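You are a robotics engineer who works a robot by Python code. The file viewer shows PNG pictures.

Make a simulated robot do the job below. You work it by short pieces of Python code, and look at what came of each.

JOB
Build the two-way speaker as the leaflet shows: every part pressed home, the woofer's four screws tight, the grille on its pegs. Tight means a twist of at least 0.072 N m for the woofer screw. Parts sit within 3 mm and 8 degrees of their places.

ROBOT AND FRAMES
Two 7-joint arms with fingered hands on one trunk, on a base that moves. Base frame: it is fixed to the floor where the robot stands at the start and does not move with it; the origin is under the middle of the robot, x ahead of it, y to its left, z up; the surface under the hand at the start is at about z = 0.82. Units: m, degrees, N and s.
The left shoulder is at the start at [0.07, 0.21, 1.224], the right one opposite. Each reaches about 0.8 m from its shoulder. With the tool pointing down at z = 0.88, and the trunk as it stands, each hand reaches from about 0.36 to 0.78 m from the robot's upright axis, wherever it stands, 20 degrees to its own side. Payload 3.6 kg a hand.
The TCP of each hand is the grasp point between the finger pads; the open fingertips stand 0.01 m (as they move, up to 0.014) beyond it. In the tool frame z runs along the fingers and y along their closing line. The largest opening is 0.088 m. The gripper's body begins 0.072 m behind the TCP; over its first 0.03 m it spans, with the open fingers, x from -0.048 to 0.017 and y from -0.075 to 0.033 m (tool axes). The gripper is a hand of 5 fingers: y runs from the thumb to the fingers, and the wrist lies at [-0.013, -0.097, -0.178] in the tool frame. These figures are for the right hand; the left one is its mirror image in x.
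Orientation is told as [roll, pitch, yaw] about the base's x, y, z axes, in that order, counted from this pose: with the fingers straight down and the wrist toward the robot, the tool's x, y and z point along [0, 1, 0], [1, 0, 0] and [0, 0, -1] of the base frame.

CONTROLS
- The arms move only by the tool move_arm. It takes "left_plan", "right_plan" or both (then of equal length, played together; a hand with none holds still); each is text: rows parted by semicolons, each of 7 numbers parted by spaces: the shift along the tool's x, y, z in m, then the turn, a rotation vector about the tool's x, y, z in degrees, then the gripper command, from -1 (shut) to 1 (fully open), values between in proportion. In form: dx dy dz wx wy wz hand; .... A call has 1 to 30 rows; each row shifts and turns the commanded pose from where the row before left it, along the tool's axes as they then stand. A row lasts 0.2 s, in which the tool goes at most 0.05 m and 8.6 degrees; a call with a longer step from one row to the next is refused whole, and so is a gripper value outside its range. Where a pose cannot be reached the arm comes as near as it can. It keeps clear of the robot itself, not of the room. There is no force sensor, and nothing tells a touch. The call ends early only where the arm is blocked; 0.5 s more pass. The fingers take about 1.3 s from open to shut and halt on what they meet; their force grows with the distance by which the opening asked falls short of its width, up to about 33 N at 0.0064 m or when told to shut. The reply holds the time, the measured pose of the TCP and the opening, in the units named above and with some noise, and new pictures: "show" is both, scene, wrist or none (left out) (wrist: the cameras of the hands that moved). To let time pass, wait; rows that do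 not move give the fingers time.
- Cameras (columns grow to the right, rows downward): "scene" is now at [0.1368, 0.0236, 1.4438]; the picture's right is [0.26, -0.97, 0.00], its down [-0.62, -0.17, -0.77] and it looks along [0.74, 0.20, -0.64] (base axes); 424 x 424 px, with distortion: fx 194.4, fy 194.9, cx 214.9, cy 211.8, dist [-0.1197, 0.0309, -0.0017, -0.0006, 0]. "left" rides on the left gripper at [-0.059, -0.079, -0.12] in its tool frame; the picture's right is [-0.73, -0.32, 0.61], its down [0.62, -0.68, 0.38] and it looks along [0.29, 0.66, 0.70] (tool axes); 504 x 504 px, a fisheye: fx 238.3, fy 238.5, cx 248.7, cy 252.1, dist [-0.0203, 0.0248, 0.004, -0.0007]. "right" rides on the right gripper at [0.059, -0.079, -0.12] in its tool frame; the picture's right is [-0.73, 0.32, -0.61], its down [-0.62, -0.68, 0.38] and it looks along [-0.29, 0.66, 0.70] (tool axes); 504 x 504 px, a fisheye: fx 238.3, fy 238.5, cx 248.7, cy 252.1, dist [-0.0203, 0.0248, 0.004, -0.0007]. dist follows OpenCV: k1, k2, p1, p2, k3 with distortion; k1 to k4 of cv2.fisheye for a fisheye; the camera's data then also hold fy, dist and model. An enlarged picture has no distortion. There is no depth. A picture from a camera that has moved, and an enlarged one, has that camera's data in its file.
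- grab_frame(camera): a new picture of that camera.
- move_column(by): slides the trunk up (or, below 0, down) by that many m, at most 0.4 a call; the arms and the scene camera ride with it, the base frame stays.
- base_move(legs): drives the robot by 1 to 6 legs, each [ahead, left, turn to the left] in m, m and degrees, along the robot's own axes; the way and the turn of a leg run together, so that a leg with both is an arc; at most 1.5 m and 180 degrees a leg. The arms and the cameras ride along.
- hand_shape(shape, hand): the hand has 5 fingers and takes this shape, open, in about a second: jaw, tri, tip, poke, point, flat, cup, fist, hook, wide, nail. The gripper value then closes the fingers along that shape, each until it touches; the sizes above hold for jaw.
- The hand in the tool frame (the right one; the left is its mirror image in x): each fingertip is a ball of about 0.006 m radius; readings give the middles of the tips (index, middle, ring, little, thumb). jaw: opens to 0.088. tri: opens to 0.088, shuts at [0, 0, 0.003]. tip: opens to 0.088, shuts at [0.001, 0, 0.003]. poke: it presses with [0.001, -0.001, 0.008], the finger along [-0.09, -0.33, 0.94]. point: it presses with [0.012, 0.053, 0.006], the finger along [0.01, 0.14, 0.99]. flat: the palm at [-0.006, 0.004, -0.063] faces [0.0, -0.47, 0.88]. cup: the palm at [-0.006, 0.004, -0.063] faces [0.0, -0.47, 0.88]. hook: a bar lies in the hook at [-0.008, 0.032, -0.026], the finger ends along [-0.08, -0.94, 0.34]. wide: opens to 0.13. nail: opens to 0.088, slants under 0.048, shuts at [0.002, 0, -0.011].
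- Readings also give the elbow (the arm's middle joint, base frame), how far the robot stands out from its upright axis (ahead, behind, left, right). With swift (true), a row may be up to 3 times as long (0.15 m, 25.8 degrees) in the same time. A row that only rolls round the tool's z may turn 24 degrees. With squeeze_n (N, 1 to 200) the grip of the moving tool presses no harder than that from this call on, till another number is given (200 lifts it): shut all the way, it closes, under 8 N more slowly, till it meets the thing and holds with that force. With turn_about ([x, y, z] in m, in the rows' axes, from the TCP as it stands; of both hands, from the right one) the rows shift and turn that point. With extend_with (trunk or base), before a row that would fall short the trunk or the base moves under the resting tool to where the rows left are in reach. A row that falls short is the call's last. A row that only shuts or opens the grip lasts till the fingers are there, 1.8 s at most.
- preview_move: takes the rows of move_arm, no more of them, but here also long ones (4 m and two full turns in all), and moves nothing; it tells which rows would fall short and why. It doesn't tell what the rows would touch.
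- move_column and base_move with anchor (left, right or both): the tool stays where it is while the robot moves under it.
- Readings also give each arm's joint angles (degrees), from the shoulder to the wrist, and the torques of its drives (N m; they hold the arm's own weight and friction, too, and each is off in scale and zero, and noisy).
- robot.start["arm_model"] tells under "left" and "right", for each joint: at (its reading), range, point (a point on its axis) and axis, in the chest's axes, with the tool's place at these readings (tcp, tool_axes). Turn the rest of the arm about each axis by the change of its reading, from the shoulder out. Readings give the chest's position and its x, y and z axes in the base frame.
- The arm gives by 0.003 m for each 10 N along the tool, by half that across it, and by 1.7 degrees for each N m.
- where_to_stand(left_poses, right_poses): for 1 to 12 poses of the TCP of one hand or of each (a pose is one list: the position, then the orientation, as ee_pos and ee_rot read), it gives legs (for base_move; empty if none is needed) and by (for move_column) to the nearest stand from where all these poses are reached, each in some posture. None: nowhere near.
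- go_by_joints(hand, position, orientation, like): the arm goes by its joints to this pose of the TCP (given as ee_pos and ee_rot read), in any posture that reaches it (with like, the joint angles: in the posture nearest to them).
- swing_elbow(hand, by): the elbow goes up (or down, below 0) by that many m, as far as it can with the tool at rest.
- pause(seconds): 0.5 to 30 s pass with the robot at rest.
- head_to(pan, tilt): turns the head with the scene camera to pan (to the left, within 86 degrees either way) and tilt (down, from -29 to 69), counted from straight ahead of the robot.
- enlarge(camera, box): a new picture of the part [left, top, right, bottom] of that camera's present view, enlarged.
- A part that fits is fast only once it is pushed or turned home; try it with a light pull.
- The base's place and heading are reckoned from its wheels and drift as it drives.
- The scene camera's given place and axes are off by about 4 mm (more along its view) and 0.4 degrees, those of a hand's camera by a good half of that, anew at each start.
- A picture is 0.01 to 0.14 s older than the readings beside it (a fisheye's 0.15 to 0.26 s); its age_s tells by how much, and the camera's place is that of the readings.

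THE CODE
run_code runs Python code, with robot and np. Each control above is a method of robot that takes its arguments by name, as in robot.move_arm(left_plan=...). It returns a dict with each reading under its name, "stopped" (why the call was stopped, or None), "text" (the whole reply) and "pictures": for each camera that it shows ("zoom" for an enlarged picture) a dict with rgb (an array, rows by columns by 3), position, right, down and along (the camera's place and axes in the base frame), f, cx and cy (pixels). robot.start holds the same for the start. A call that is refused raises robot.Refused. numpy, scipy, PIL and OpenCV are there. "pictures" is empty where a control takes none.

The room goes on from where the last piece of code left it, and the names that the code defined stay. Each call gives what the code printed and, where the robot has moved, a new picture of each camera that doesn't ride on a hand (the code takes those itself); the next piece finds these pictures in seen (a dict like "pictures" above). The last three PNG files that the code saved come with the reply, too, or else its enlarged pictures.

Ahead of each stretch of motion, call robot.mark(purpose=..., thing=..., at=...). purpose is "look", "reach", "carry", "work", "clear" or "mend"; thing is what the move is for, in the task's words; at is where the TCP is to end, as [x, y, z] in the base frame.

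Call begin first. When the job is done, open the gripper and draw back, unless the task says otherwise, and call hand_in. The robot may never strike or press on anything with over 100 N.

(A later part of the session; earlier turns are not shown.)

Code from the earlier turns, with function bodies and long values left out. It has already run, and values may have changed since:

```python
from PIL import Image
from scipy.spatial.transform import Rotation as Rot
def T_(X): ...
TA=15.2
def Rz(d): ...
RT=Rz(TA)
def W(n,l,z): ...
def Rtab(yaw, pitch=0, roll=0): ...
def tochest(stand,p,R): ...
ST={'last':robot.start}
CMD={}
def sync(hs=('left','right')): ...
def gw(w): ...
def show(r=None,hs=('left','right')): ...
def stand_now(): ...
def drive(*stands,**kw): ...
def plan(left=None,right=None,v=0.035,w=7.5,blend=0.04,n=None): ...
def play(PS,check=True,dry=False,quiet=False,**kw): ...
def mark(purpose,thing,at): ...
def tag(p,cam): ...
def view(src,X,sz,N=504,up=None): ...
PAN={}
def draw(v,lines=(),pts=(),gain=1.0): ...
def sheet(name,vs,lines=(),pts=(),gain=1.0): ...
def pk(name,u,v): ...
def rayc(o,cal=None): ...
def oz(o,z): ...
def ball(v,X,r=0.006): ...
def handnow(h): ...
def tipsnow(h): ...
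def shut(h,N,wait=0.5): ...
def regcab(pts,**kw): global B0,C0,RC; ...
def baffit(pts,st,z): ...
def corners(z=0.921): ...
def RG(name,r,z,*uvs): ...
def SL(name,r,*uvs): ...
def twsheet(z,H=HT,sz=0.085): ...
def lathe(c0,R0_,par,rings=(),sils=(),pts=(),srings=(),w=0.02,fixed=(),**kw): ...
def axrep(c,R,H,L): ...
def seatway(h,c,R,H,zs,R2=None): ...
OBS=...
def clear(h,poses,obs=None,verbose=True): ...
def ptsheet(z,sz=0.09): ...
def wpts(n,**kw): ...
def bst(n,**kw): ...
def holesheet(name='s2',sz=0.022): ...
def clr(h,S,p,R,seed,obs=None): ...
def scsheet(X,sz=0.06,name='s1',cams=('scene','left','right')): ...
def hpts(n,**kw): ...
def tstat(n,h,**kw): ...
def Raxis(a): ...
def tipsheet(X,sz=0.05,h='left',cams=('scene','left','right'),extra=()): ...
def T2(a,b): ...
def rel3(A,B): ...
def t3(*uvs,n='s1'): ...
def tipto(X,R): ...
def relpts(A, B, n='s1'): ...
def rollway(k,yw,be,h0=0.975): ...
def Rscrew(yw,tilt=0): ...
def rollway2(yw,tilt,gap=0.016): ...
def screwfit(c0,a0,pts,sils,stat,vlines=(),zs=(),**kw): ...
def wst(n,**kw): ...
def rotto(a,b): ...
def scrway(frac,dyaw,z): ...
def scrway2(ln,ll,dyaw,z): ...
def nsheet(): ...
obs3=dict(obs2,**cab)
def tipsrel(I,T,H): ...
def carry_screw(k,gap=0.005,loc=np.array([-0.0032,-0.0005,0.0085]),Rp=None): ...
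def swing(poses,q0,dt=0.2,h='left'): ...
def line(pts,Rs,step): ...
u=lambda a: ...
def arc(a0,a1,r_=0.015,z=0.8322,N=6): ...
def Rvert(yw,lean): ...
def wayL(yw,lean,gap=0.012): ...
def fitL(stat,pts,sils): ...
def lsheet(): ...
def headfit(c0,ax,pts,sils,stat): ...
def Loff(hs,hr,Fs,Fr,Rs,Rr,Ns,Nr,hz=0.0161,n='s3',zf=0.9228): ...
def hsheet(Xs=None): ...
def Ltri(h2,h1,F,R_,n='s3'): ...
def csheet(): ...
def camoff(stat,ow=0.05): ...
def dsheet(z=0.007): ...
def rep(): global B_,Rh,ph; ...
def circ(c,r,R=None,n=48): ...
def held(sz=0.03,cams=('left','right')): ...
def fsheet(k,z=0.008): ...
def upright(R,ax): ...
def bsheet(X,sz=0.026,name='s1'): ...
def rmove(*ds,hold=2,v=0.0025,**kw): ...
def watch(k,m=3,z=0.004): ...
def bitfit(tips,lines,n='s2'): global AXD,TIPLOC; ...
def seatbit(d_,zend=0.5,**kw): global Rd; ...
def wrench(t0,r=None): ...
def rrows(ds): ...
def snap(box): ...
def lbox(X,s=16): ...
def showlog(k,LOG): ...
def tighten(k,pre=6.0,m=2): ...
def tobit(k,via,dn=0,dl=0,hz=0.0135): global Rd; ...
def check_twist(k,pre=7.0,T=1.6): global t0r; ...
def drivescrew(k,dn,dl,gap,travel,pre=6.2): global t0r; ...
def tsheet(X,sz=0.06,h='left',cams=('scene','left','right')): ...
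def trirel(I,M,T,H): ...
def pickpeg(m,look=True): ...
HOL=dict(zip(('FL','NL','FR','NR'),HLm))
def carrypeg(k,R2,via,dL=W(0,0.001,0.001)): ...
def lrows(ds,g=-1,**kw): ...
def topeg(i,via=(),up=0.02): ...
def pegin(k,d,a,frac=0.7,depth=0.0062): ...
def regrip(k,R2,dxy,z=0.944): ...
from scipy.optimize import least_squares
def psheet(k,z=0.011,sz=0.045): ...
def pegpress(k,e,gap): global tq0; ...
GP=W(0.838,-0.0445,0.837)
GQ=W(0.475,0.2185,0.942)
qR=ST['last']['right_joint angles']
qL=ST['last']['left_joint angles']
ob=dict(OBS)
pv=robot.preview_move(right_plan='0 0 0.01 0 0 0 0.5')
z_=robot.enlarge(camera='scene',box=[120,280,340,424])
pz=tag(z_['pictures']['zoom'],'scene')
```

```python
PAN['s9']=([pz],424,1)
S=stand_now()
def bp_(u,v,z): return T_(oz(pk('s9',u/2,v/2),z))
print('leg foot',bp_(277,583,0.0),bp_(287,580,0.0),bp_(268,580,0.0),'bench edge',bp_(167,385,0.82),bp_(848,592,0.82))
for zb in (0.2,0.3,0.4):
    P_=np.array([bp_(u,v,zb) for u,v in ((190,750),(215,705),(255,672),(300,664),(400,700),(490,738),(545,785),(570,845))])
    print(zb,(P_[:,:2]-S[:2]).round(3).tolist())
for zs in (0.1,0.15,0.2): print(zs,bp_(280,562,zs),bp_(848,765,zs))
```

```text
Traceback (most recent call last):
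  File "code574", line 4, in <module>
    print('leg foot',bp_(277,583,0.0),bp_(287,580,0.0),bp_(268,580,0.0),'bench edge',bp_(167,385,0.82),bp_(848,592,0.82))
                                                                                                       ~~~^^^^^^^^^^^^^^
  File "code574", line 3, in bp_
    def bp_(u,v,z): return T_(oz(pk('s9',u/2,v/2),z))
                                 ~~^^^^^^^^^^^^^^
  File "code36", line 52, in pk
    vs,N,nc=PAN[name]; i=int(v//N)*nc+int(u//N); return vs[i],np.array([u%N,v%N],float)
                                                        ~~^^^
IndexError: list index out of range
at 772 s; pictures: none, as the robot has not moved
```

```python
print('leg foot',bp_(277,583,0.0),bp_(287,580,0.0),bp_(268,580,0.0),'bench edge',bp_(167,385,0.82),bp_(846,592,0.82))
for zb in (0.2,0.3,0.4):
    P_=np.array([bp_(u,v,zb) for u,v in ((190,750),(215,705),(255,672),(300,664),(400,700),(490,738),(545,785),(570,845))])
    print(zb,(P_[:,:2]-S[:2]).round(3).tolist())
for zs in (0.1,0.15,0.2): print(zs,bp_(280,562,zs),bp_(846,765,zs))
```

```text
leg foot [0.4086 0.3903 0.    ] [0.4164 0.3761 0.    ] [0.4082 0.4056 0.    ] bench edge [0.3889 0.4041 0.82  ] [ 0.3934 -0.0798  0.82  ]
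0.2 [[0.118, 0.23], [0.161, 0.218], [0.201, 0.181], [0.223, 0.129], [0.226, -0.002], [0.224, -0.115], [0.204, -0.181], [0.167, -0.211]]
0.3 [[0.12, 0.213], [0.158, 0.201], [0.195, 0.168], [0.216, 0.12], [0.218, -0.0], [0.216, -0.103], [0.198, -0.164], [0.164, -0.191]]
0.4 [[0.121, 0.195], [0.156, 0.185], [0.19, 0.154], [0.208, 0.111], [0.21, 0.002], [0.209, -0.091], [0.192, -0.146], [0.161, -0.171]]
0.1 [0.4196 0.3809 0.1   ] [ 0.4219 -0.3943  0.1   ]
0.15 [0.4119 0.3738 0.15  ] [ 0.4142 -0.3711  0.15  ]
0.2 [0.4043 0.3667 0.2   ] [ 0.4064 -0.3478  0.2   ]
at 772 s; pictures: none, as the robot has not moved
```

```python
tp=tipsnow('right'); print((tp@RT).round(4))
vs=[view('scene',tp[0]+[0,0,0.015],0.08),view('scene',tp[4]+[0,0,0.015],0.08),view('right',tp[0]+[0,0,0.01],0.07),view('right',tp[4]+[0,0,0.01],0.07)]
im=Image.new('RGB',(1008,1008))
for i,v_ in enumerate(vs): im.paste(draw(v_,[ball(v_,X_) for X_ in tp],[],1.3),((i%2)*504,(i//2)*504))
im.save('s1.png'); PAN['s1']=(vs,504,2)
for S in [(0.125,0.22,15,1.24),(0.125,0.22,15,1.26),(0.125,0.2,18,1.26)]: print(S,clr('right',S,GP,Rtab(0.3,0),qR,ob))
for S in [(-0.02,0.22,15,1.24),(-0.05,0.22,15,1.24),(-0.02,0.24,0,1.24),(0.02,0.24,0,1.24),(0.02,0.22,15,1.24)]:
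    print(S,'R',clr('right',S,GQ,Rtab(-0.4,0),qR,ob),'\n   Rp',clr('right',S,W(0.475,0.11,0.945),Rtab(45,0),qR,ob),'\n   L',clr('left',S,W(0.475,0.327,0.945),Rtab(-60,0),qL,ob))
```

```text
[[ 0.6192  0.0023  1.0632]
 [ 0.631  -0.0084  1.0644]
 [ 0.6407 -0.0189  1.0665]
 [ 0.6488 -0.0284  1.0789]
 [ 0.5705 -0.057   1.0518]]
(0.125, 0.22, 15, 1.24) (array([ 64.,  51., -92.,  57.,  62., -31.,  40.]), 0.0, (0.028, 'fore/red'), array([ 0.49, -0.13,  1.15]))
(0.125, 0.22, 15, 1.26) (array([ 62.,  48., -92.,  53.,  63., -28.,  39.]), 0.0, (0.034, 'fore/red'), array([ 0.49, -0.12,  1.16]))
(0.125, 0.2, 18, 1.26) (array([ 62.,  52., -92.,  58.,  57., -29.,  47.]), 0.0, (0.04, 'fore/red'), array([ 0.5 , -0.14,  1.16]))
(-0.02, 0.22, 15, 1.24) R (array([  93.,   37., -118.,  120.,   41.,  -77.,  112.]), 0.0, (0.07, 'palm/cab'), array([ 0.39, -0.06,  1.24])) 
   Rp (array([ 73.,  73., -95., 123.,  55., -42.,  33.]), 0.0, (0.073, 'palm/cab'), array([ 0.28, -0.21,  1.2 ])) 
   L (array([ 76.,  27., -92.,  90.,  86., -46., -14.]), 0.0, (0.073, 'palm/cab'), array([0.23, 0.62, 1.17]))
(-0.05, 0.22, 15, 1.24) R (array([  91.,   38., -114.,  114.,   42.,  -75.,  106.]), 0.0, (0.07, 'palm/cab'), array([ 0.36, -0.06,  1.23])) 
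   Rp (array([ 74.,  70., -94., 116.,  60., -41.,  27.]), 0.0, (0.073, 'palm/cab'), array([ 0.26, -0.2 ,  1.2 ])) 
   L (array([ 75.,  22., -90.,  81.,  90., -47., -21.]), 0.0, (0.073, 'palm/cab'), array([0.21, 0.6 , 1.17]))
(-0.02, 0.24, 0, 1.24) R (array([  91.,   22., -114.,  109.,   44.,  -72.,  103.]), 0.0, (0.07, 'palm/cab'), array([ 0.34, -0.06,  1.23])) 
   Rp (array([ 77.,  53., -95., 111.,  63., -43.,  22.]), 0.0, (0.073, 'palm/cab'), array([ 0.25, -0.2 ,  1.19])) 
   L (array([ 75.,  46., -93., 105.,  76., -43.,   1.]), 0.0, (0.073, 'palm/cab'), array([0.27, 0.65, 1.18]))
(0.02, 0.24, 0, 1.24) R (array([  95.,   21., -119.,  117.,   43.,  -74.,  112.]), 0.0, (0.07, 'palm/cab'), array([ 0.38, -0.06,  1.25])) 
   Rp (array([ 75.,  57., -96., 120.,  56., -44.,  29.]), 0.0, (0.073, 'palm/cab'), array([ 0.27, -0.21,  1.19])) 
   L (array([ 75.,  50., -94., 115.,  69., -43.,   9.]), 0.0, (0.073, 'palm/cab'), array([0.3 , 0.67, 1.18]))
(0.02, 0.22, 15, 1.24) R (array([  98.,   34., -125.,  127.,   41.,  -79.,  122.]), 0.0, (0.07, 'palm/cab'), array([ 0.44, -0.04,  1.26])) 
   Rp (array([ 71.,  77., -96., 131.,  47., -44.,  40.]), 0.0, (0.073, 'palm/cab'), array([ 0.3 , -0.23,  1.21])) 
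   L (array([ 76.,  32., -94., 101.,  79., -45.,  -5.]), 0.0, (0.073, 'palm/cab'), array([0.25, 0.64, 1.17]))
at 772 s; pictures: s1.png
```

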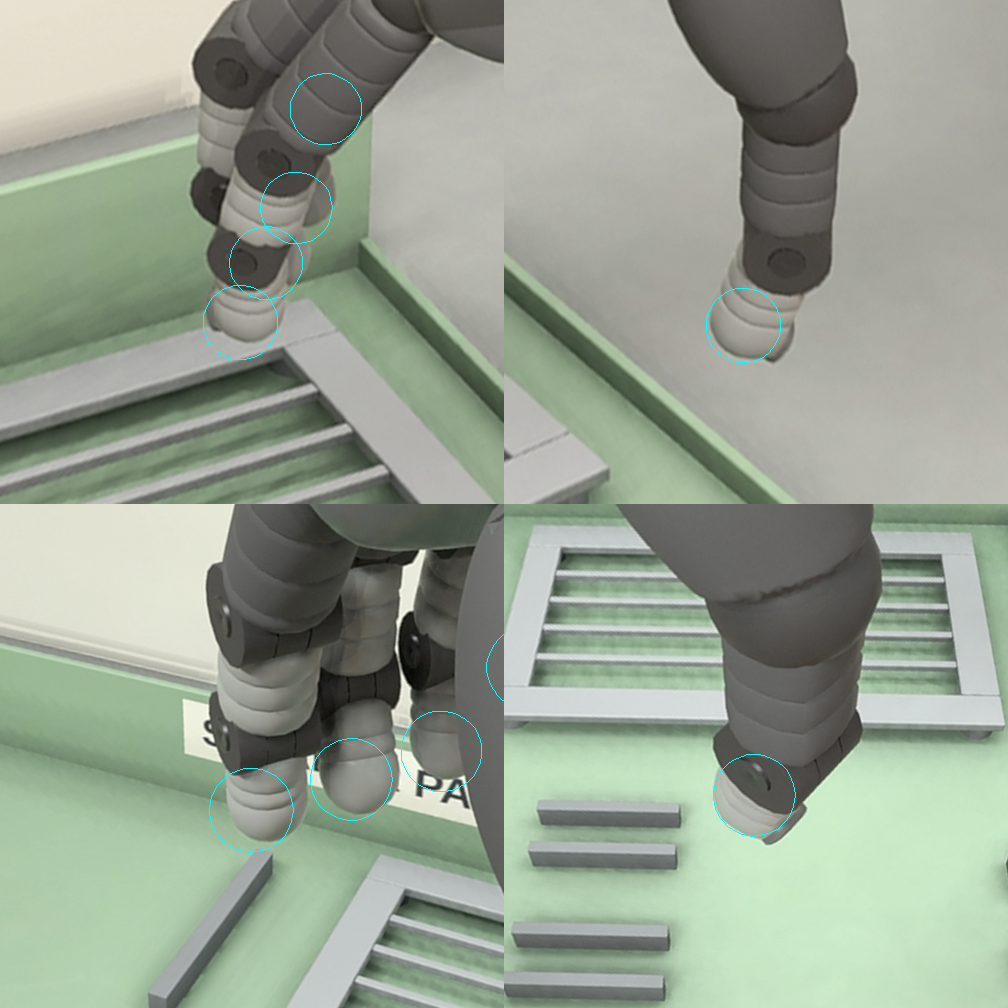

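```python
SP=(0.125,0.22,15,1.26); SQ=(-0.03,0.24,0,1.26)
def ride(p,R,S1,S2):
    pc,Rc_=tochest(S1,p,R); Rb=Rz(TA+S2[2]); return W(S2[0],S2[1],S2[3])+Rb@pc,Rb@Rc_
for pt in (15,25,35):
  for yw in (-35,-45):
    LW=(W(0.43,0.45,0.985),Rtab(yw,pt)); print(pt,yw,clr('left',SQ,*LW,qL,ob),T_(LW[0]+LW[1]@np.array([-0.059,-0.079,-0.12])))
print(clr('right',SQ,GQ,Rtab(-0.4,0),qR,ob))
LW=(W(0.43,0.45,0.985),Rtab(-38,22)); print(T_(ride(*LW,SQ,SP)[0]))
```

```text
15 -35 (array([ 67.,  76., -91., 125.,  41., -26.,  38.]), 0.0, (0.16, 'palm/cab'), array([0.13, 0.74, 1.22])) [0.3082 0.4633 1.0805]
15 -45 (array([ 70.,  76., -94., 121.,  69., -21.,   5.]), 0.0, (0.162, 'palm/cab'), array([0.13, 0.74, 1.22])) [0.3124 0.4842 1.0805]
25 -35 (array([ 55.,  79., -85., 126.,  11., -16.,  62.]), 0.0, (0.16, 'palm/cab'), array([0.11, 0.74, 1.21])) [0.296  0.4718 1.0604]
25 -45 (array([  71.,   79., -100.,  120.,   64.,   -5.,    7.]), 0.0, (0.164, 'palm/cab'), array([0.12, 0.74, 1.23])) [0.3018 0.4948 1.0604]
35 -35 (array([ 20.,  77., -53., 124., -32., -11.,  96.]), 0.0, (0.16, 'palm/cab'), array([0.08, 0.74, 1.18])) [0.2868 0.4783 1.038 ]
35 -45 (array([ 50.,  79., -84., 118.,  54.,   7.,  12.]), 0.0, (0.164, 'palm/cab'), array([0.1 , 0.75, 1.21])) [0.2939 0.5027 1.038 ]
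(array([  86.,   22., -112.,  105.,   40.,  -71.,  100.]), 0.0, (0.07, 'palm/cab'), array([ 0.33, -0.06,  1.23]))
[0.515  0.5419 0.985 ]
at 772 s; pictures: none, as the robot has not moved
```

```python
p,R=CMD['left']
mark('clear','red peg',p+[0,0,0.045])
r=lrows([(0,0.2,5),(0,0.4,10),(0,0.4,13),(0,0.4,19,gw(0.012)),(0,0.4,30,gw(0.016)),(0,0.4,42,gw(0.016)),(0,0.4,46,gw(0.016))],squeeze_n=200)
r=robot.pause(seconds=0.5); ST['last']=r
X_=HOL['NR']+[0,0,0.008]; sheet('s2',[view('left',X_,0.04),view('scene',X_,0.04)],gain=1.5)
mark('reach','grille',GP+[0,0,0.04])
r=robot.move_column(by=0.10); ST['last']=r; sync(); print(stand_now())
r=drive(SP[:3])
```

```text
(np.float64(0.091447831259893), np.float64(0.17639425772360656), 0.40000000000000036, 1.2621)
stand [ 0.1236  0.2216 14.6     1.2612]
left T [0.4551 0.2376 1.0742] err mm [0. 0. 0.] deg [0. 0. 0.] w 0.0156 q [ 102   25 -103  127   87  -40   11] elb [0.39 0.62 1.32]
right T [0.6712 0.1413 1.1604] err mm [0. 0. 0.] deg [0. 0. 0.] w 0.0643 q [ 113   70 -106  115  101  -45   -2] elb [ 0.43 -0.2   1.31]
at 778 s; pictures: scene, s2.png
```

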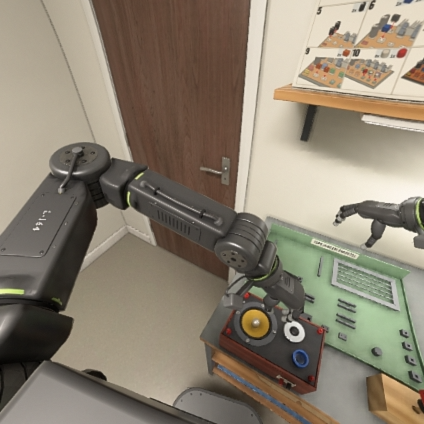

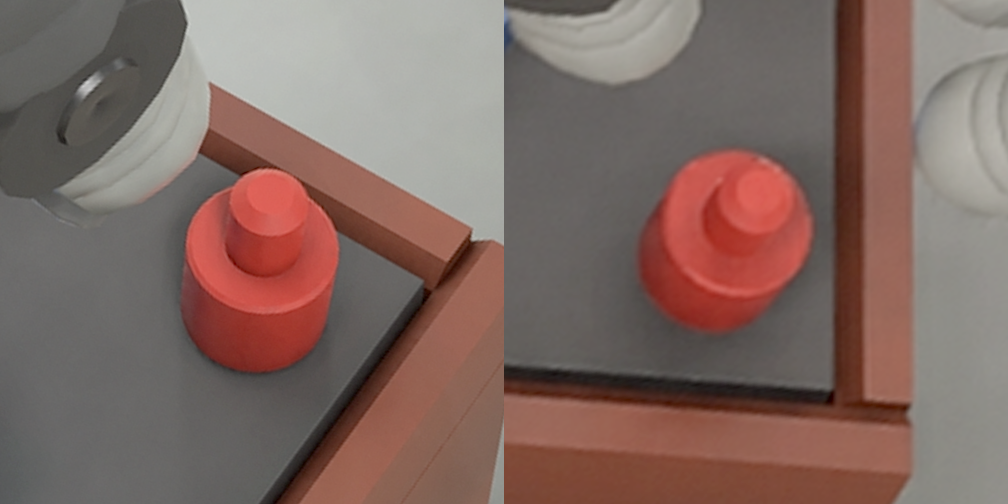

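```python
a=relpts([(268,196),(762,192)],[(254,308),(711,260)],n='s2'); print('NR lean',np.degrees((a@RT)[:2]/a[2]))
ks=['FL','NL','FR','NR']
vs=[view('scene',HOL[k]+[0,0,0.009],0.035,N=336) for k in ks]+[view('left',HOL[k]+[0,0,0.009],0.035,N=336) for k in ks]+[view('right',HOL[k]+[0,0,0.009],0.035,N=336) for k in ks]
im=Image.new('RGB',(4*336,3*336))
for i,v_ in enumerate(vs): im.paste(draw(v_,[],[],1.4),((i%4)*336,(i//4)*336))
im.save('s1.png'); PAN['s1']=(vs,336,4)
```

```text
rel (n,l,z) mm [-0.74 -0.85 16.76] res 0.0 ref [0.4166 0.1098 0.9168]
NR lean [-2.5451 -2.9151]
Traceback (most recent call last):
  File "code579", line 3, in <module>
    vs=[view('scene',HOL[k]+[0,0,0.009],0.035,N=336) for k in ks]+[view('left',HOL[k]+[0,0,0.009],0.035,N=336) for k in ks]+[view('right',HOL[k]+[0,0,0.009],0.035,N=336) for k in ks]
                                                                                                                             ~~~~^^^^^^^^^^^^^^^^^^^^^^^^^^^^^^^^^^^^^^^^
  File "code36", line 35, in view
    z=tag(robot.enlarge(camera=src,box=[int(t) for t in b])['pictures']['zoom'],src)
          ~~~~~~~~~~~~~^^^^^^^^^^^^^^^^^^^^^^^^^^^^^^^^^^^^
Refused: the box must be [left, top, right, bottom]
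at 778 s; pictures: 4346_zoom.png, 4348_zoom.png, 4350_zoom.png
```

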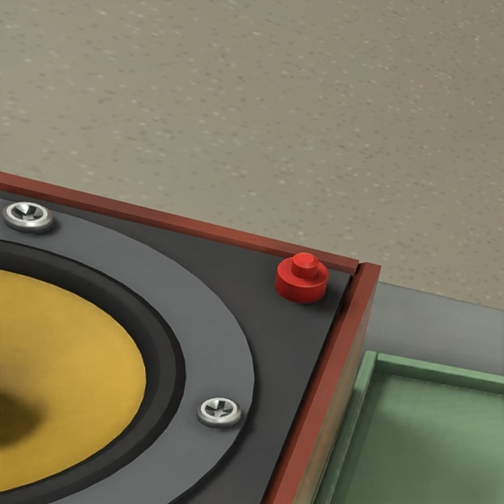

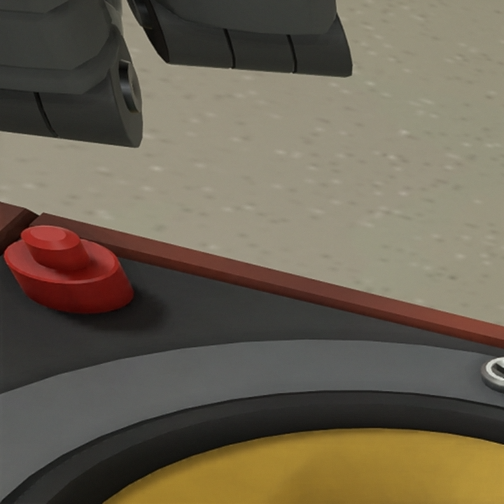

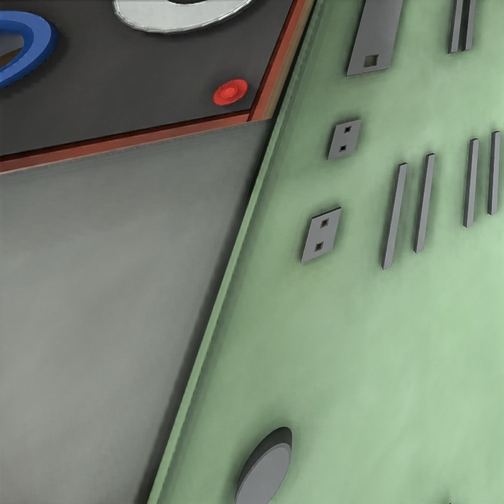

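```python
def sv(c_,X_,sz,N):
    try: return view(c_,X_,sz,N=N)
    except Exception as e_: return virt_blank
virt_blank=None
def grid(name,specs,N,nc,gain=1.4,fn=None):
    vs=[sv(c_,X_,sz,N) for c_,X_,sz in specs]; nr=(len(vs)+nc-1)//nc; im=Image.new('RGB',(nc*N,nr*N))
    for i,v_ in enumerate(vs):
        if v_ is not None: im.paste(draw(v_,fn(v_) if fn else [],[],gain),((i%nc)*N,(i//nc)*N))
    im.save(name+'.png'); PAN[name]=(vs,N,nc)
grid('s1',[(c_,HOL[k]+[0,0,0.009],0.035) for c_ in ('scene','left','right') for k in ks],336,4)
```

```text
at 778 s; pictures: s1.png
```

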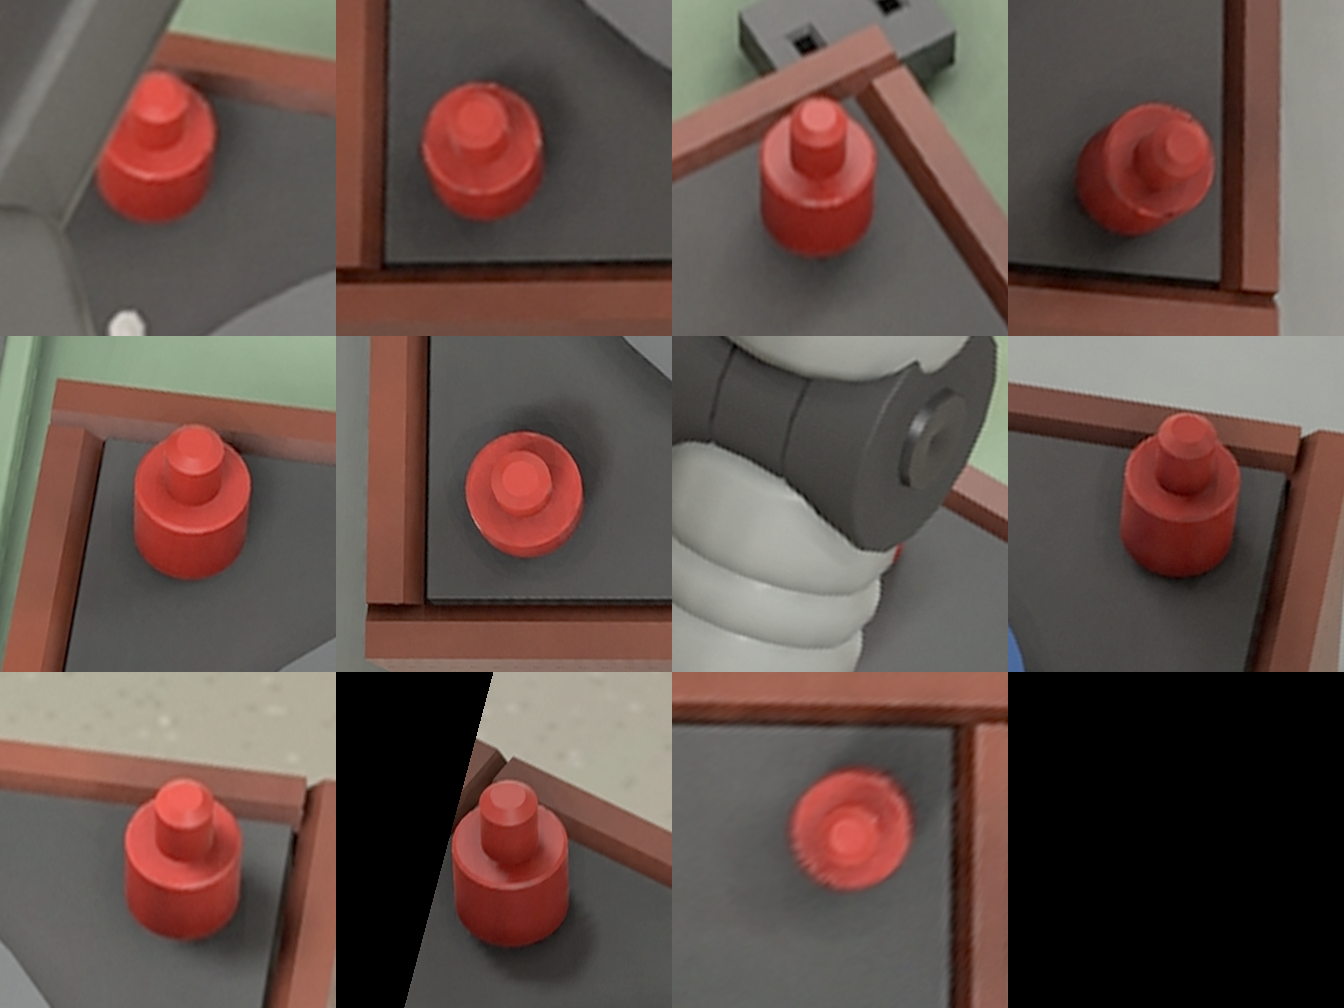

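```python
D_={'FL':([(160,92),(195,442),(184,796)],[(155,170),(191,530),(183,893)]),
'NL':([(481,114),(521,480),(508,796)],[(486,163),(527,499),(511,903)]),
'FR':([(819,115),(849,838)],[(817,207),(852,828)]),
'NR':([(1183,145),(1188,431)],[(1133,182),(1178,530)])}
PT={}
for k,(A_,B_) in D_.items():
    print(k); a=relpts(A_,B_); print('   lean',np.degrees((a@RT)[:2]/a[2]).round(1)); PT[k]=a
print('corners')
print('FL',relpts([(155,170),(191,530),(183,893)][1:],[(103,441),(292,824)]))
print('NL',relpts([(486,163),(527,499)],[(387,260),(429,598)]))
print('FR',relpts([(817,207),(852,828)],[(857,95),(953,728)]))
print('NR',relpts([(1133,182),(1178,530)],[(1220,281),(1286,477)]))
```

```text
FL
rel (n,l,z) mm [ 0.13 -0.36 17.84] res 0.1 ref [0.5348 0.3241 0.9196]
   lean [ 0.4 -1.1]
NL
rel (n,l,z) mm [-0.17 -0.78 17.91] res 0.4 ref [0.4185 0.3253 0.9189]
   lean [-0.6 -2.5]
FR
rel (n,l,z) mm [ 0.83 -0.72 17.  ] res 0.1 ref [0.5321 0.1081 0.9197]
   lean [ 2.8 -2.4]
NR
rel (n,l,z) mm [-0.89 -0.06 17.62] res 0.1 ref [0.4157 0.1086 0.9195]
   lean [-2.9 -0.2]
corners
rel (n,l,z) mm [-10.14 -10.96   0.66] res 0.0 ref [0.545  0.3348 0.9192]
FL [-0.0069 -0.0132  0.0007]
rel (n,l,z) mm [ 10.86 -10.45  -1.41] res 0.1 ref [0.4087 0.3362 0.9167]
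NL [ 0.0132 -0.0072 -0.0014]
rel (n,l,z) mm [-10.54  10.86   1.26] res 0.2 ref [0.5427 0.0972 0.9184]
FR [-0.013   0.0077  0.0013]
rel (n,l,z) mm [9.95 9.85 0.99] res 0.2 ref [0.4058 0.0987 0.9185]
NR [0.007  0.0121 0.001 ]
at 778 s; pictures: none, as the robot has not moved
```

```python
LW=(W(0.44,0.45,0.975),Rtab(-40,12)); Sx=stand_now()
Lp,LR=ride(*LW,(SQ[0],SQ[1],SQ[2],Sx[3]),Sx)
RG=Rtab(0.3,0); GH=W(0.838,-0.0445-0.001,0.872)
PS=plan(left=[(Lp,LR,gw(0.016))],right=[(GH+W(-0.02,0.02,0.06),Rtab(6,0),gw(0.068)),(GH,RG,gw(0.068))],v=0.035,w=7.5,blend=0.03)
for h in PS: PS[h]+=[PS[h][-1]]
print(len(PS['left']),clear('right',PS['right'],ob)); print(clear('left',PS['left'],ob),T_(Lp))
play(PS,dry=True)
```

```text
14 ({'red': (np.float64(0.023), 'fore'), 'yellow': (np.float64(0.07), 'fore'), 'leaflet': (np.float64(0.11), 'fore'), 'block': (np.float64(0.171), 'fore'), 'cab': (np.float64(0.202), 'cam')}, array([ 52.,  50., -64.,  59.,  53., -40.,  31.]), array([ 0.47, -0.13,  1.14]))
({'red': (np.float64(0.33), 'palm'), 'yellow': (np.float64(0.418), 'palm'), 'leaflet': (np.float64(0.519), 'palm'), 'block': (np.float64(0.382), 'palm'), 'cab': (np.float64(0.163), 'palm')}, array([ 43.,  72., -63., 120.,  61., -33.,  12.]), array([0.15, 0.74, 1.18])) [0.5255 0.5433 0.975 ]
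14 rows every row is in reach
left fingertips at the last pose, as now bent (base frame): [[0.377, 0.653, 0.973], [0.38, 0.667, 0.973], [0.353, 0.686, 1.018], [0.352, 0.697, 1.022], [0.351, 0.665, 0.967]]
right fingertips at the last pose, as now bent (base frame): [[0.853, 0.193, 0.869], [0.857, 0.178, 0.87], [0.861, 0.165, 0.873], [0.866, 0.153, 0.885], [0.78, 0.166, 0.871]]
at 778 s; pictures: scene
```

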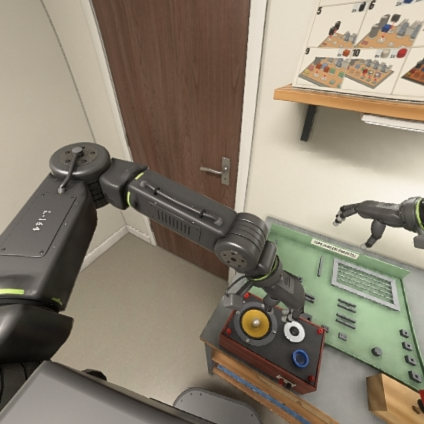

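```python
mark('reach','grille',GP)
r=play(PS); r=robot.pause(seconds=0.5); ST['last']=r; print(r['right_fingertips'])
def gsheet(z=0.838,sz=0.075,name='s1'):
    tp=tipsnow('right'); c0=tp[[0,1]].mean(0); c1=tp[4]
    X0=np.r_[c0[:2],(z+c0[2])/2]; X1=np.r_[c1[:2],(z+c1[2])/2]
    grid(name,[('right',X0,sz),('right',X1,sz),('scene',(X0+X1)/2,sz*2),('left',(X0+X1)/2,sz*2)],504,2,gain=1.2,fn=lambda v_:[ball(v_,X_) for X_ in tp])
gsheet()
Image.fromarray(robot.grab_frame(camera='right')['pictures']['right']['rgb']).resize((1008,1008)).save('s2.png')
```

```text
left T [0.5247 0.5438 0.9721] err mm [-0.8  0.5 -2.9] deg [-0.3  0.1 -0.3] w 0.0156 q [  83   74 -110  121   52  -21   28] elb [0.18 0.75 1.24]
right T [ 0.8352 -0.0428  0.8732] err mm [-2.8  2.7  1.2] deg [-0.1  0.1  0.2] w 0.0642 q [  78   51 -116   62   66  -25   51] elb [ 0.5  -0.13  1.21]
[[0.0052, 0.0392, 0.0032], [-0.0091, 0.0404, 0.0032], [-0.0235, 0.041, 0.0], [-0.0354, 0.0402, -0.0117], [0.0, -0.04, 0.0025]]
at 782 s; pictures: scene, s1.png, s2.png
```

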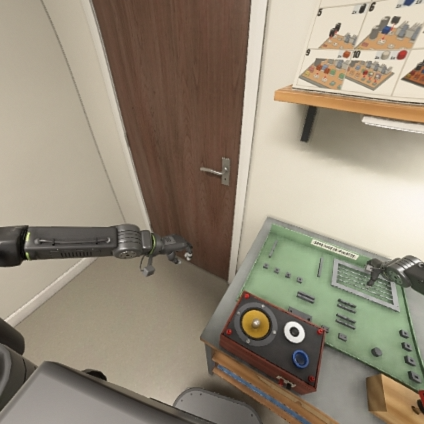

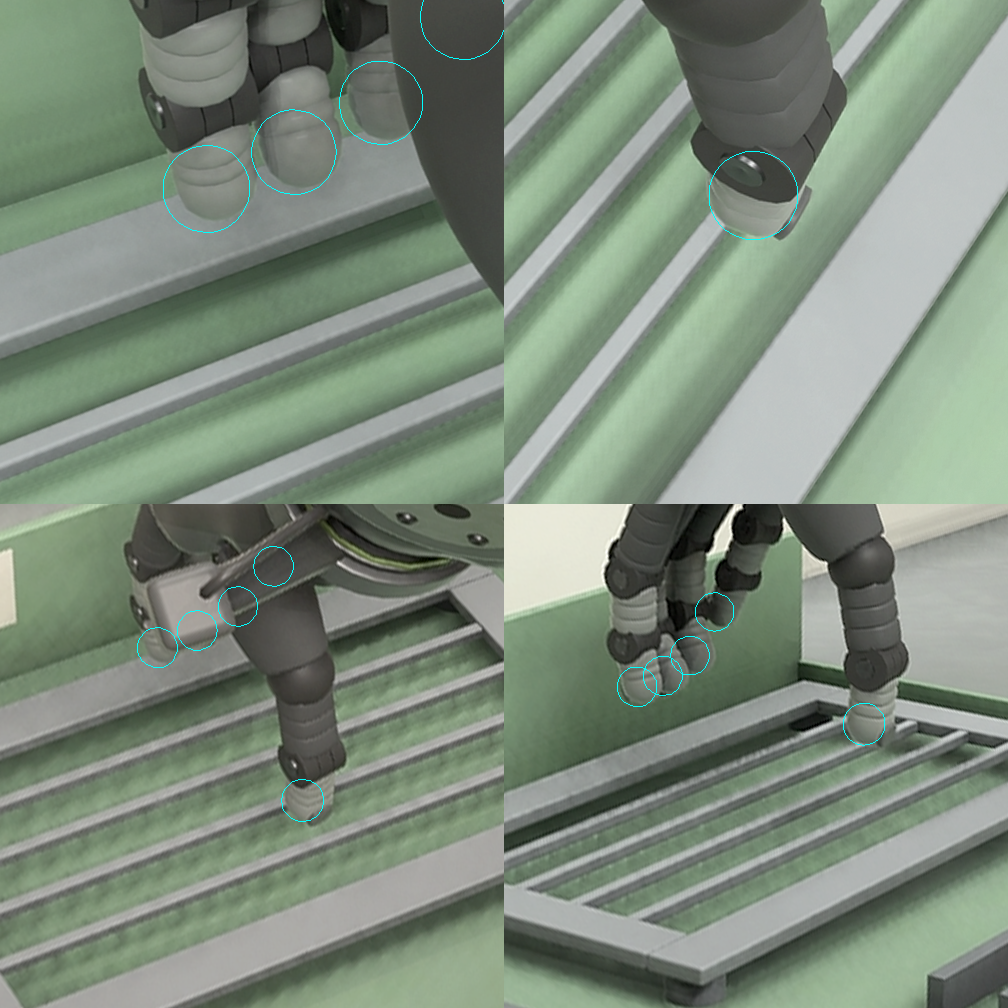

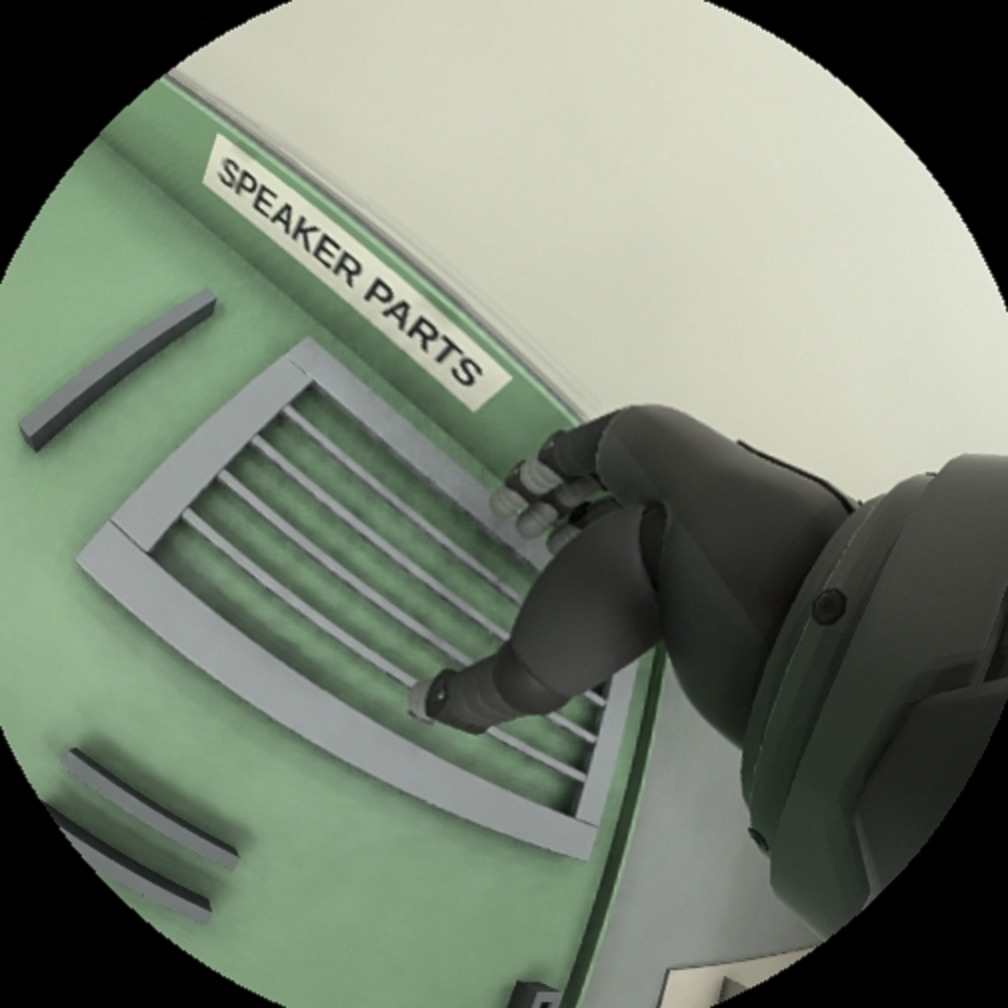

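```python
cs={'NL':W(0.772,0.072,0.838),'NR':W(0.772,-0.162,0.838),'FL':W(0.906,0.072,0.838),'FR':W(0.906,-0.162,0.838)}
off={'NL':W(0.012,-0.012,0),'NR':W(0.012,0.012,0),'FL':W(-0.012,-0.012,0),'FR':W(-0.012,0.012,0)}
grid('s1',[(c_,cs[k]+off[k],0.06) for c_ in ('right','scene','left') for k in ('NL','FL','NR','FR')],336,4,gain=1.2)
```

```text
at 782 s; pictures: s1.png
```

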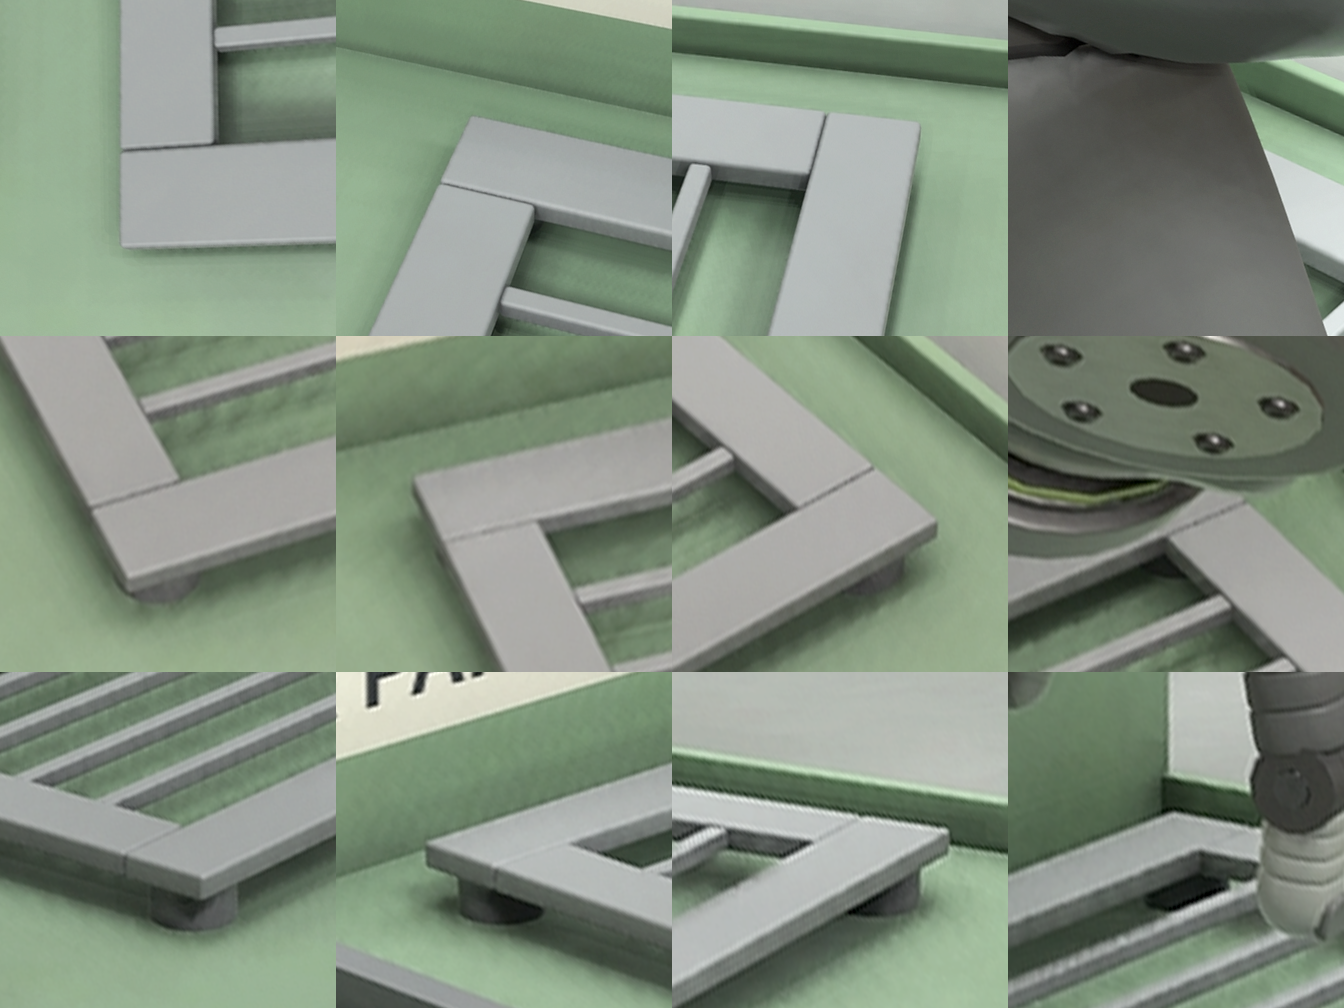

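```python
O={'NL':[(121,246),(129,581),(202,879)],'FL':[(471,117),(414,478),(427,839)],'NR':[(920,124),(937,520),(947,829)]}
I_={'NL':[(214,143),(179,479),(180,826)],'FL':[(534,206),(540,522),(571,844)],'NR':[(810,176),(799,507),(815,841)],'FR':[(1167,537),(1200,851)]}
Xo={k:t3(*v_) for k,v_ in O.items()}; Xi={k:t3(*v_) for k,v_ in I_.items()}
print(np.linalg.norm(Xo['NL']-Xo['FL']),np.linalg.norm(Xo['NL']-Xo['NR']),np.linalg.norm(Xi['NL']-Xi['FL']),np.linalg.norm(Xi['NL']-Xi['NR']))
SG={'NL':(-1,1),'FL':(1,1),'NR':(-1,-1),'FR':(1,-1)}
def gmodel(k,inner,hn=0.068,hl=0.118,w_=0.018):
    s=SG[k]; return np.array([s[0]*(hn-w_*inner),s[1]*(hl-w_*inner),0])
def gpose(x): return W(*x[:3]),Rz(TA)@Rot.from_rotvec(np.radians(x[3:6])).as_matrix()
def grfit(obs,x0,flat=False,**kw):
    def res(x):
        c,R=gpose(x); r_=[]
        for o,Pm in obs:
            cc_,d_=rayc(o); v_=c+R@Pm-cc_; r_+=list((v_-d_*(v_@d_))*1000)
        return np.r_[r_,x[3:5]*(100 if flat else 0.001)]
    s=least_squares(res,x0,x_scale=[.001,.001,.001,1,1,1]); print('pose',s.x.round(4),'max res',np.abs(s.fun).max().round(2)); return s.x
x0=np.array([0.838,-0.045,0.838,0,0,0.])
for ci,cn_ in enumerate(('right','scene','left')):
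    obs=[(pk('s1',*O[k][ci]),gmodel(k,0)) for k in O]+[(pk('s1',*I_[k][ci]),gmodel(k,1)) for k in O]
    print(cn_); x=grfit(obs,x0,flat=True)
    if ci==0: xr=x; grfit(obs,x0)
print('hand',T_(handnow('right')[0]),(tipsnow('right')@RT).round(4))
```

```text
[0.7692 0.0689 0.8364] [0.7 0.3 0.5]
[0.9033 0.0695 0.8376] [0.4 0.1 0.3]
[ 0.7707 -0.1666  0.8364] [0.7 0.2 0.5]
[0.7875 0.0517 0.8368] [0.2 0.1 0.4]
[0.8854 0.0518 0.8374] [1.  0.2 1. ]
[ 0.7883 -0.1492  0.8364] [0.7 0.2 0.5]
[ 0.8872 -0.1487  0.8367] [0.3 0.3]
0.13415651085545102 0.23545613452314917 0.0978961708774342 0.20086413306685516
right
pose [ 0.8383 -0.0479  0.836  -0.0001  0.      0.3058] max res 0.33
pose [ 0.8384 -0.0474  0.836  -0.8316 -0.8275  0.1347] max res 0.22
scene
pose [ 0.8387 -0.0493  0.8352 -0.0002  0.0001  0.2763] max res 0.88
left
pose [ 0.8402 -0.0531  0.8348 -0.0003  0.      0.1091] max res 0.68
hand [ 0.8347 -0.0409  0.8726] [[ 0.8738 -0.0354  0.8693]
 [ 0.8752 -0.0497  0.8693]
 [ 0.8759 -0.0641  0.8725]
 [ 0.8752 -0.076   0.8843]
 [ 0.7947 -0.0412  0.8703]]
at 782 s; pictures: none, as the robot has not moved
```

```python
gsheet()
for nm,u_ in (('far rail inner edge',(0,344)),('far rail inner edge',(400,195)),('far bar far edge',(0,440)),('far bar far edge',(400,286)),('near bar near edge',(504,490)),('near bar near edge',(700,251)),('near rail inner',(660,500)),('near rail inner',(1000,40))):
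    print(nm,T_(oz(pk('s1',*u_),0.836)))
```

```text
far rail inner edge [ 0.8881 -0.0055  0.836 ]
far rail inner edge [ 0.8893 -0.0788  0.836 ]
far bar far edge [0.8707 0.0004 0.836 ]
far bar far edge [ 0.8709 -0.0679  0.836 ]
near bar near edge [0.8077 0.0062 0.836 ]
near bar near edge [ 0.8069 -0.0432  0.836 ]
near rail inner [ 0.7874 -0.006   0.836 ]
near rail inner [ 0.7867 -0.1106  0.836 ]
at 782 s; pictures: s1.png
```

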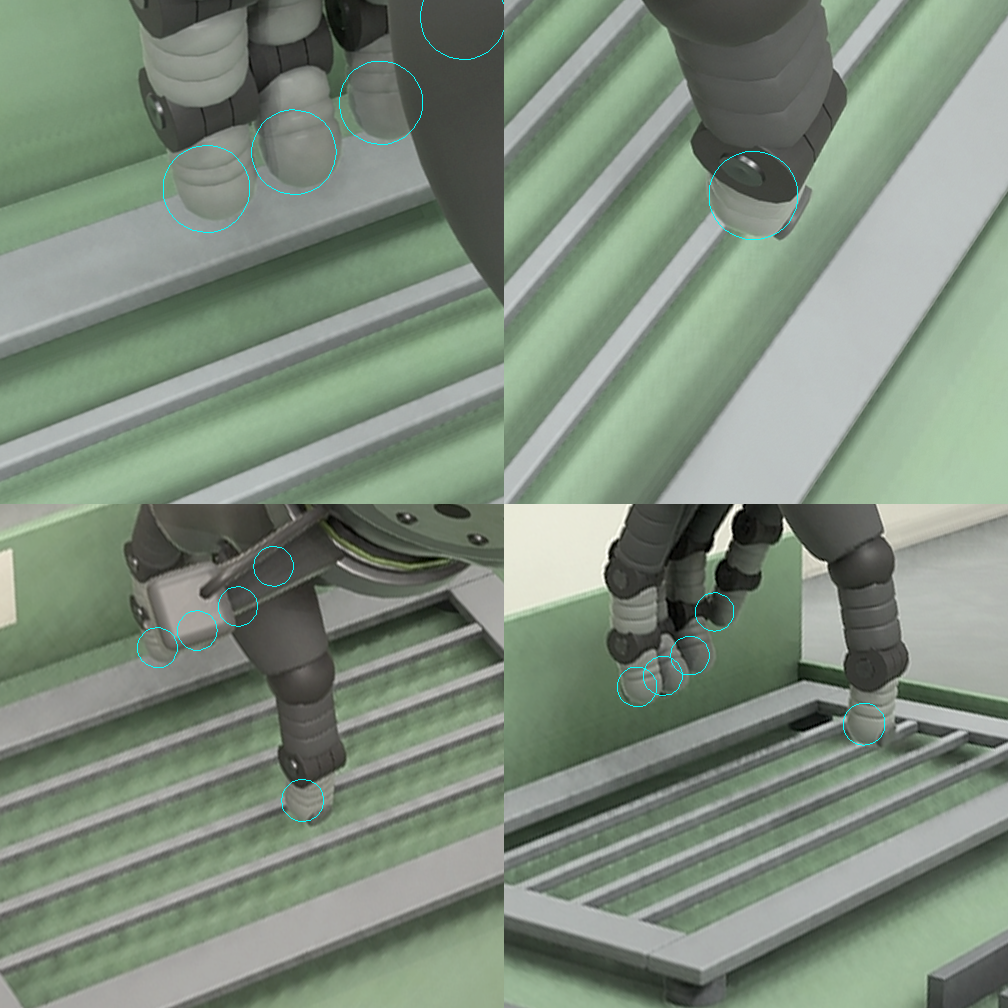

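```python
p,R=CMD['right']; g_=gw(0.0705)
r=play({'right':[(p+W(*np.array(d_)/1000),R,g_) for d_ in ((2.2,-1.8,-6),(3.8,-3,-16),(3.8,-3,-26),(3.8,-3,-33),(3.8,-3,-37),(3.8,-3,-37))]}); r=robot.pause(seconds=0.5); ST['last']=r
print(r['right_fingertips']); gsheet(z=0.834,sz=0.06)
```

```text
right T [ 0.8392 -0.0475  0.8377] err mm [-2.6  1.   2.7] deg [-0.1 -0.2  0.2] w 0.0673 q [  74   47 -118   53   72  -20   47] elb [ 0.51 -0.11  1.19]
[[0.005, 0.0415, 0.0037], [-0.0089, 0.0402, 0.0039], [-0.0231, 0.0421, -0.0003], [-0.0354, 0.0402, -0.0117], [0.0004, -0.0417, 0.0021]]
at 785 s; pictures: scene, s1.png
```

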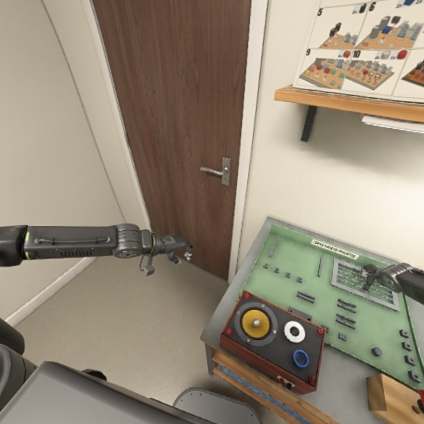

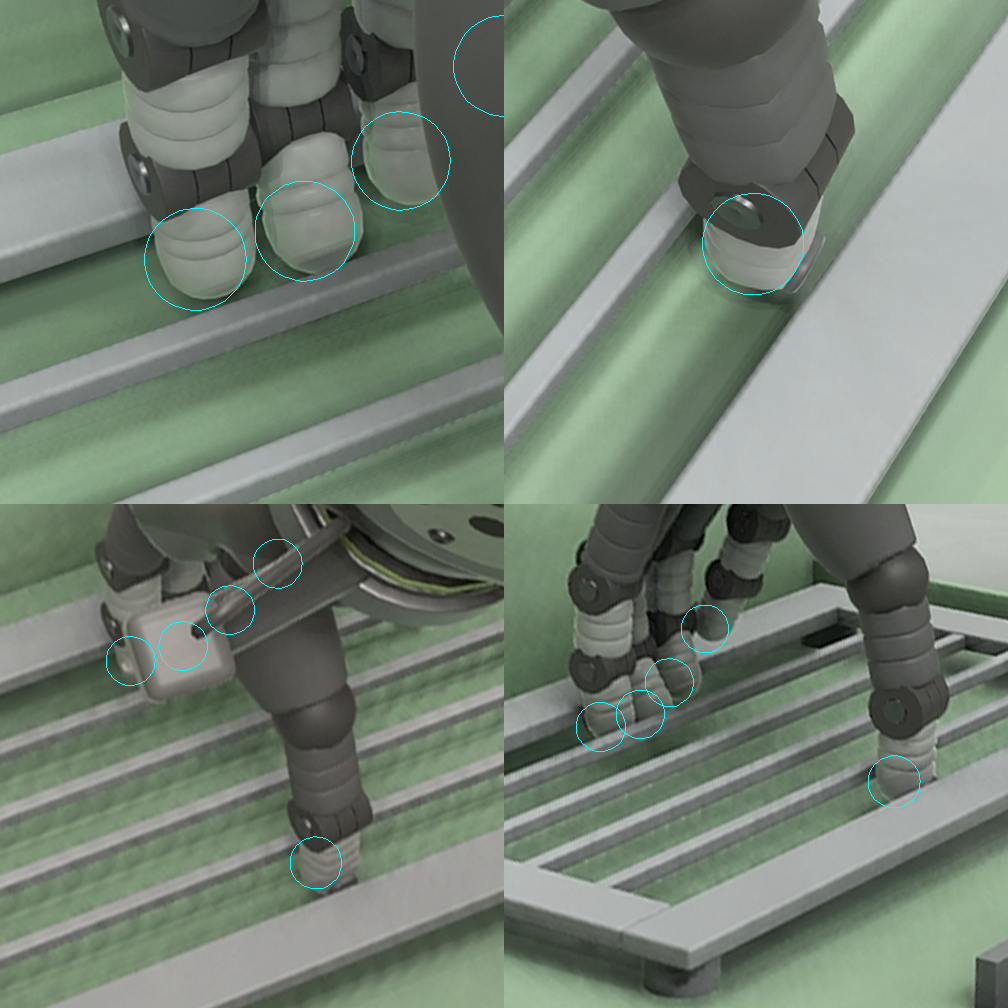

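```python
p,R=CMD['right']
r=play({'right':[(p+W(0,0,-0.0025),R,gw(0.066))]*2},quiet=True)
shut('right',15); show(None,('right',)); print(ST['last']['right_fingertips']); gsheet(z=0.834,sz=0.06)
grid('s2',[(c_,cs[k]+off[k],0.06) for c_ in ('right','scene','left') for k in ('NL','FL','NR','FR')],336,4,gain=1.2)
```

```text
width 0.0555 [[0.0049, 0.0358, 0.0031], [-0.0094, 0.036, 0.0026], [0.0013, -0.034, 0.0027]]
right T [ 0.8396 -0.0473  0.8351] err mm [-2.2  1.2  2.6] deg [-0.2 -0.   0.1] w 0.0555 q [  74   46 -118   52   73  -19   46] elb [ 0.51 -0.11  1.18]
[[0.0049, 0.0358, 0.0031], [-0.0094, 0.036, 0.0026], [-0.0235, 0.0373, -0.0001], [-0.0345, 0.0319, -0.0094], [0.0013, -0.034, 0.0027]]
at 788 s; pictures: scene, s1.png, s2.png
```

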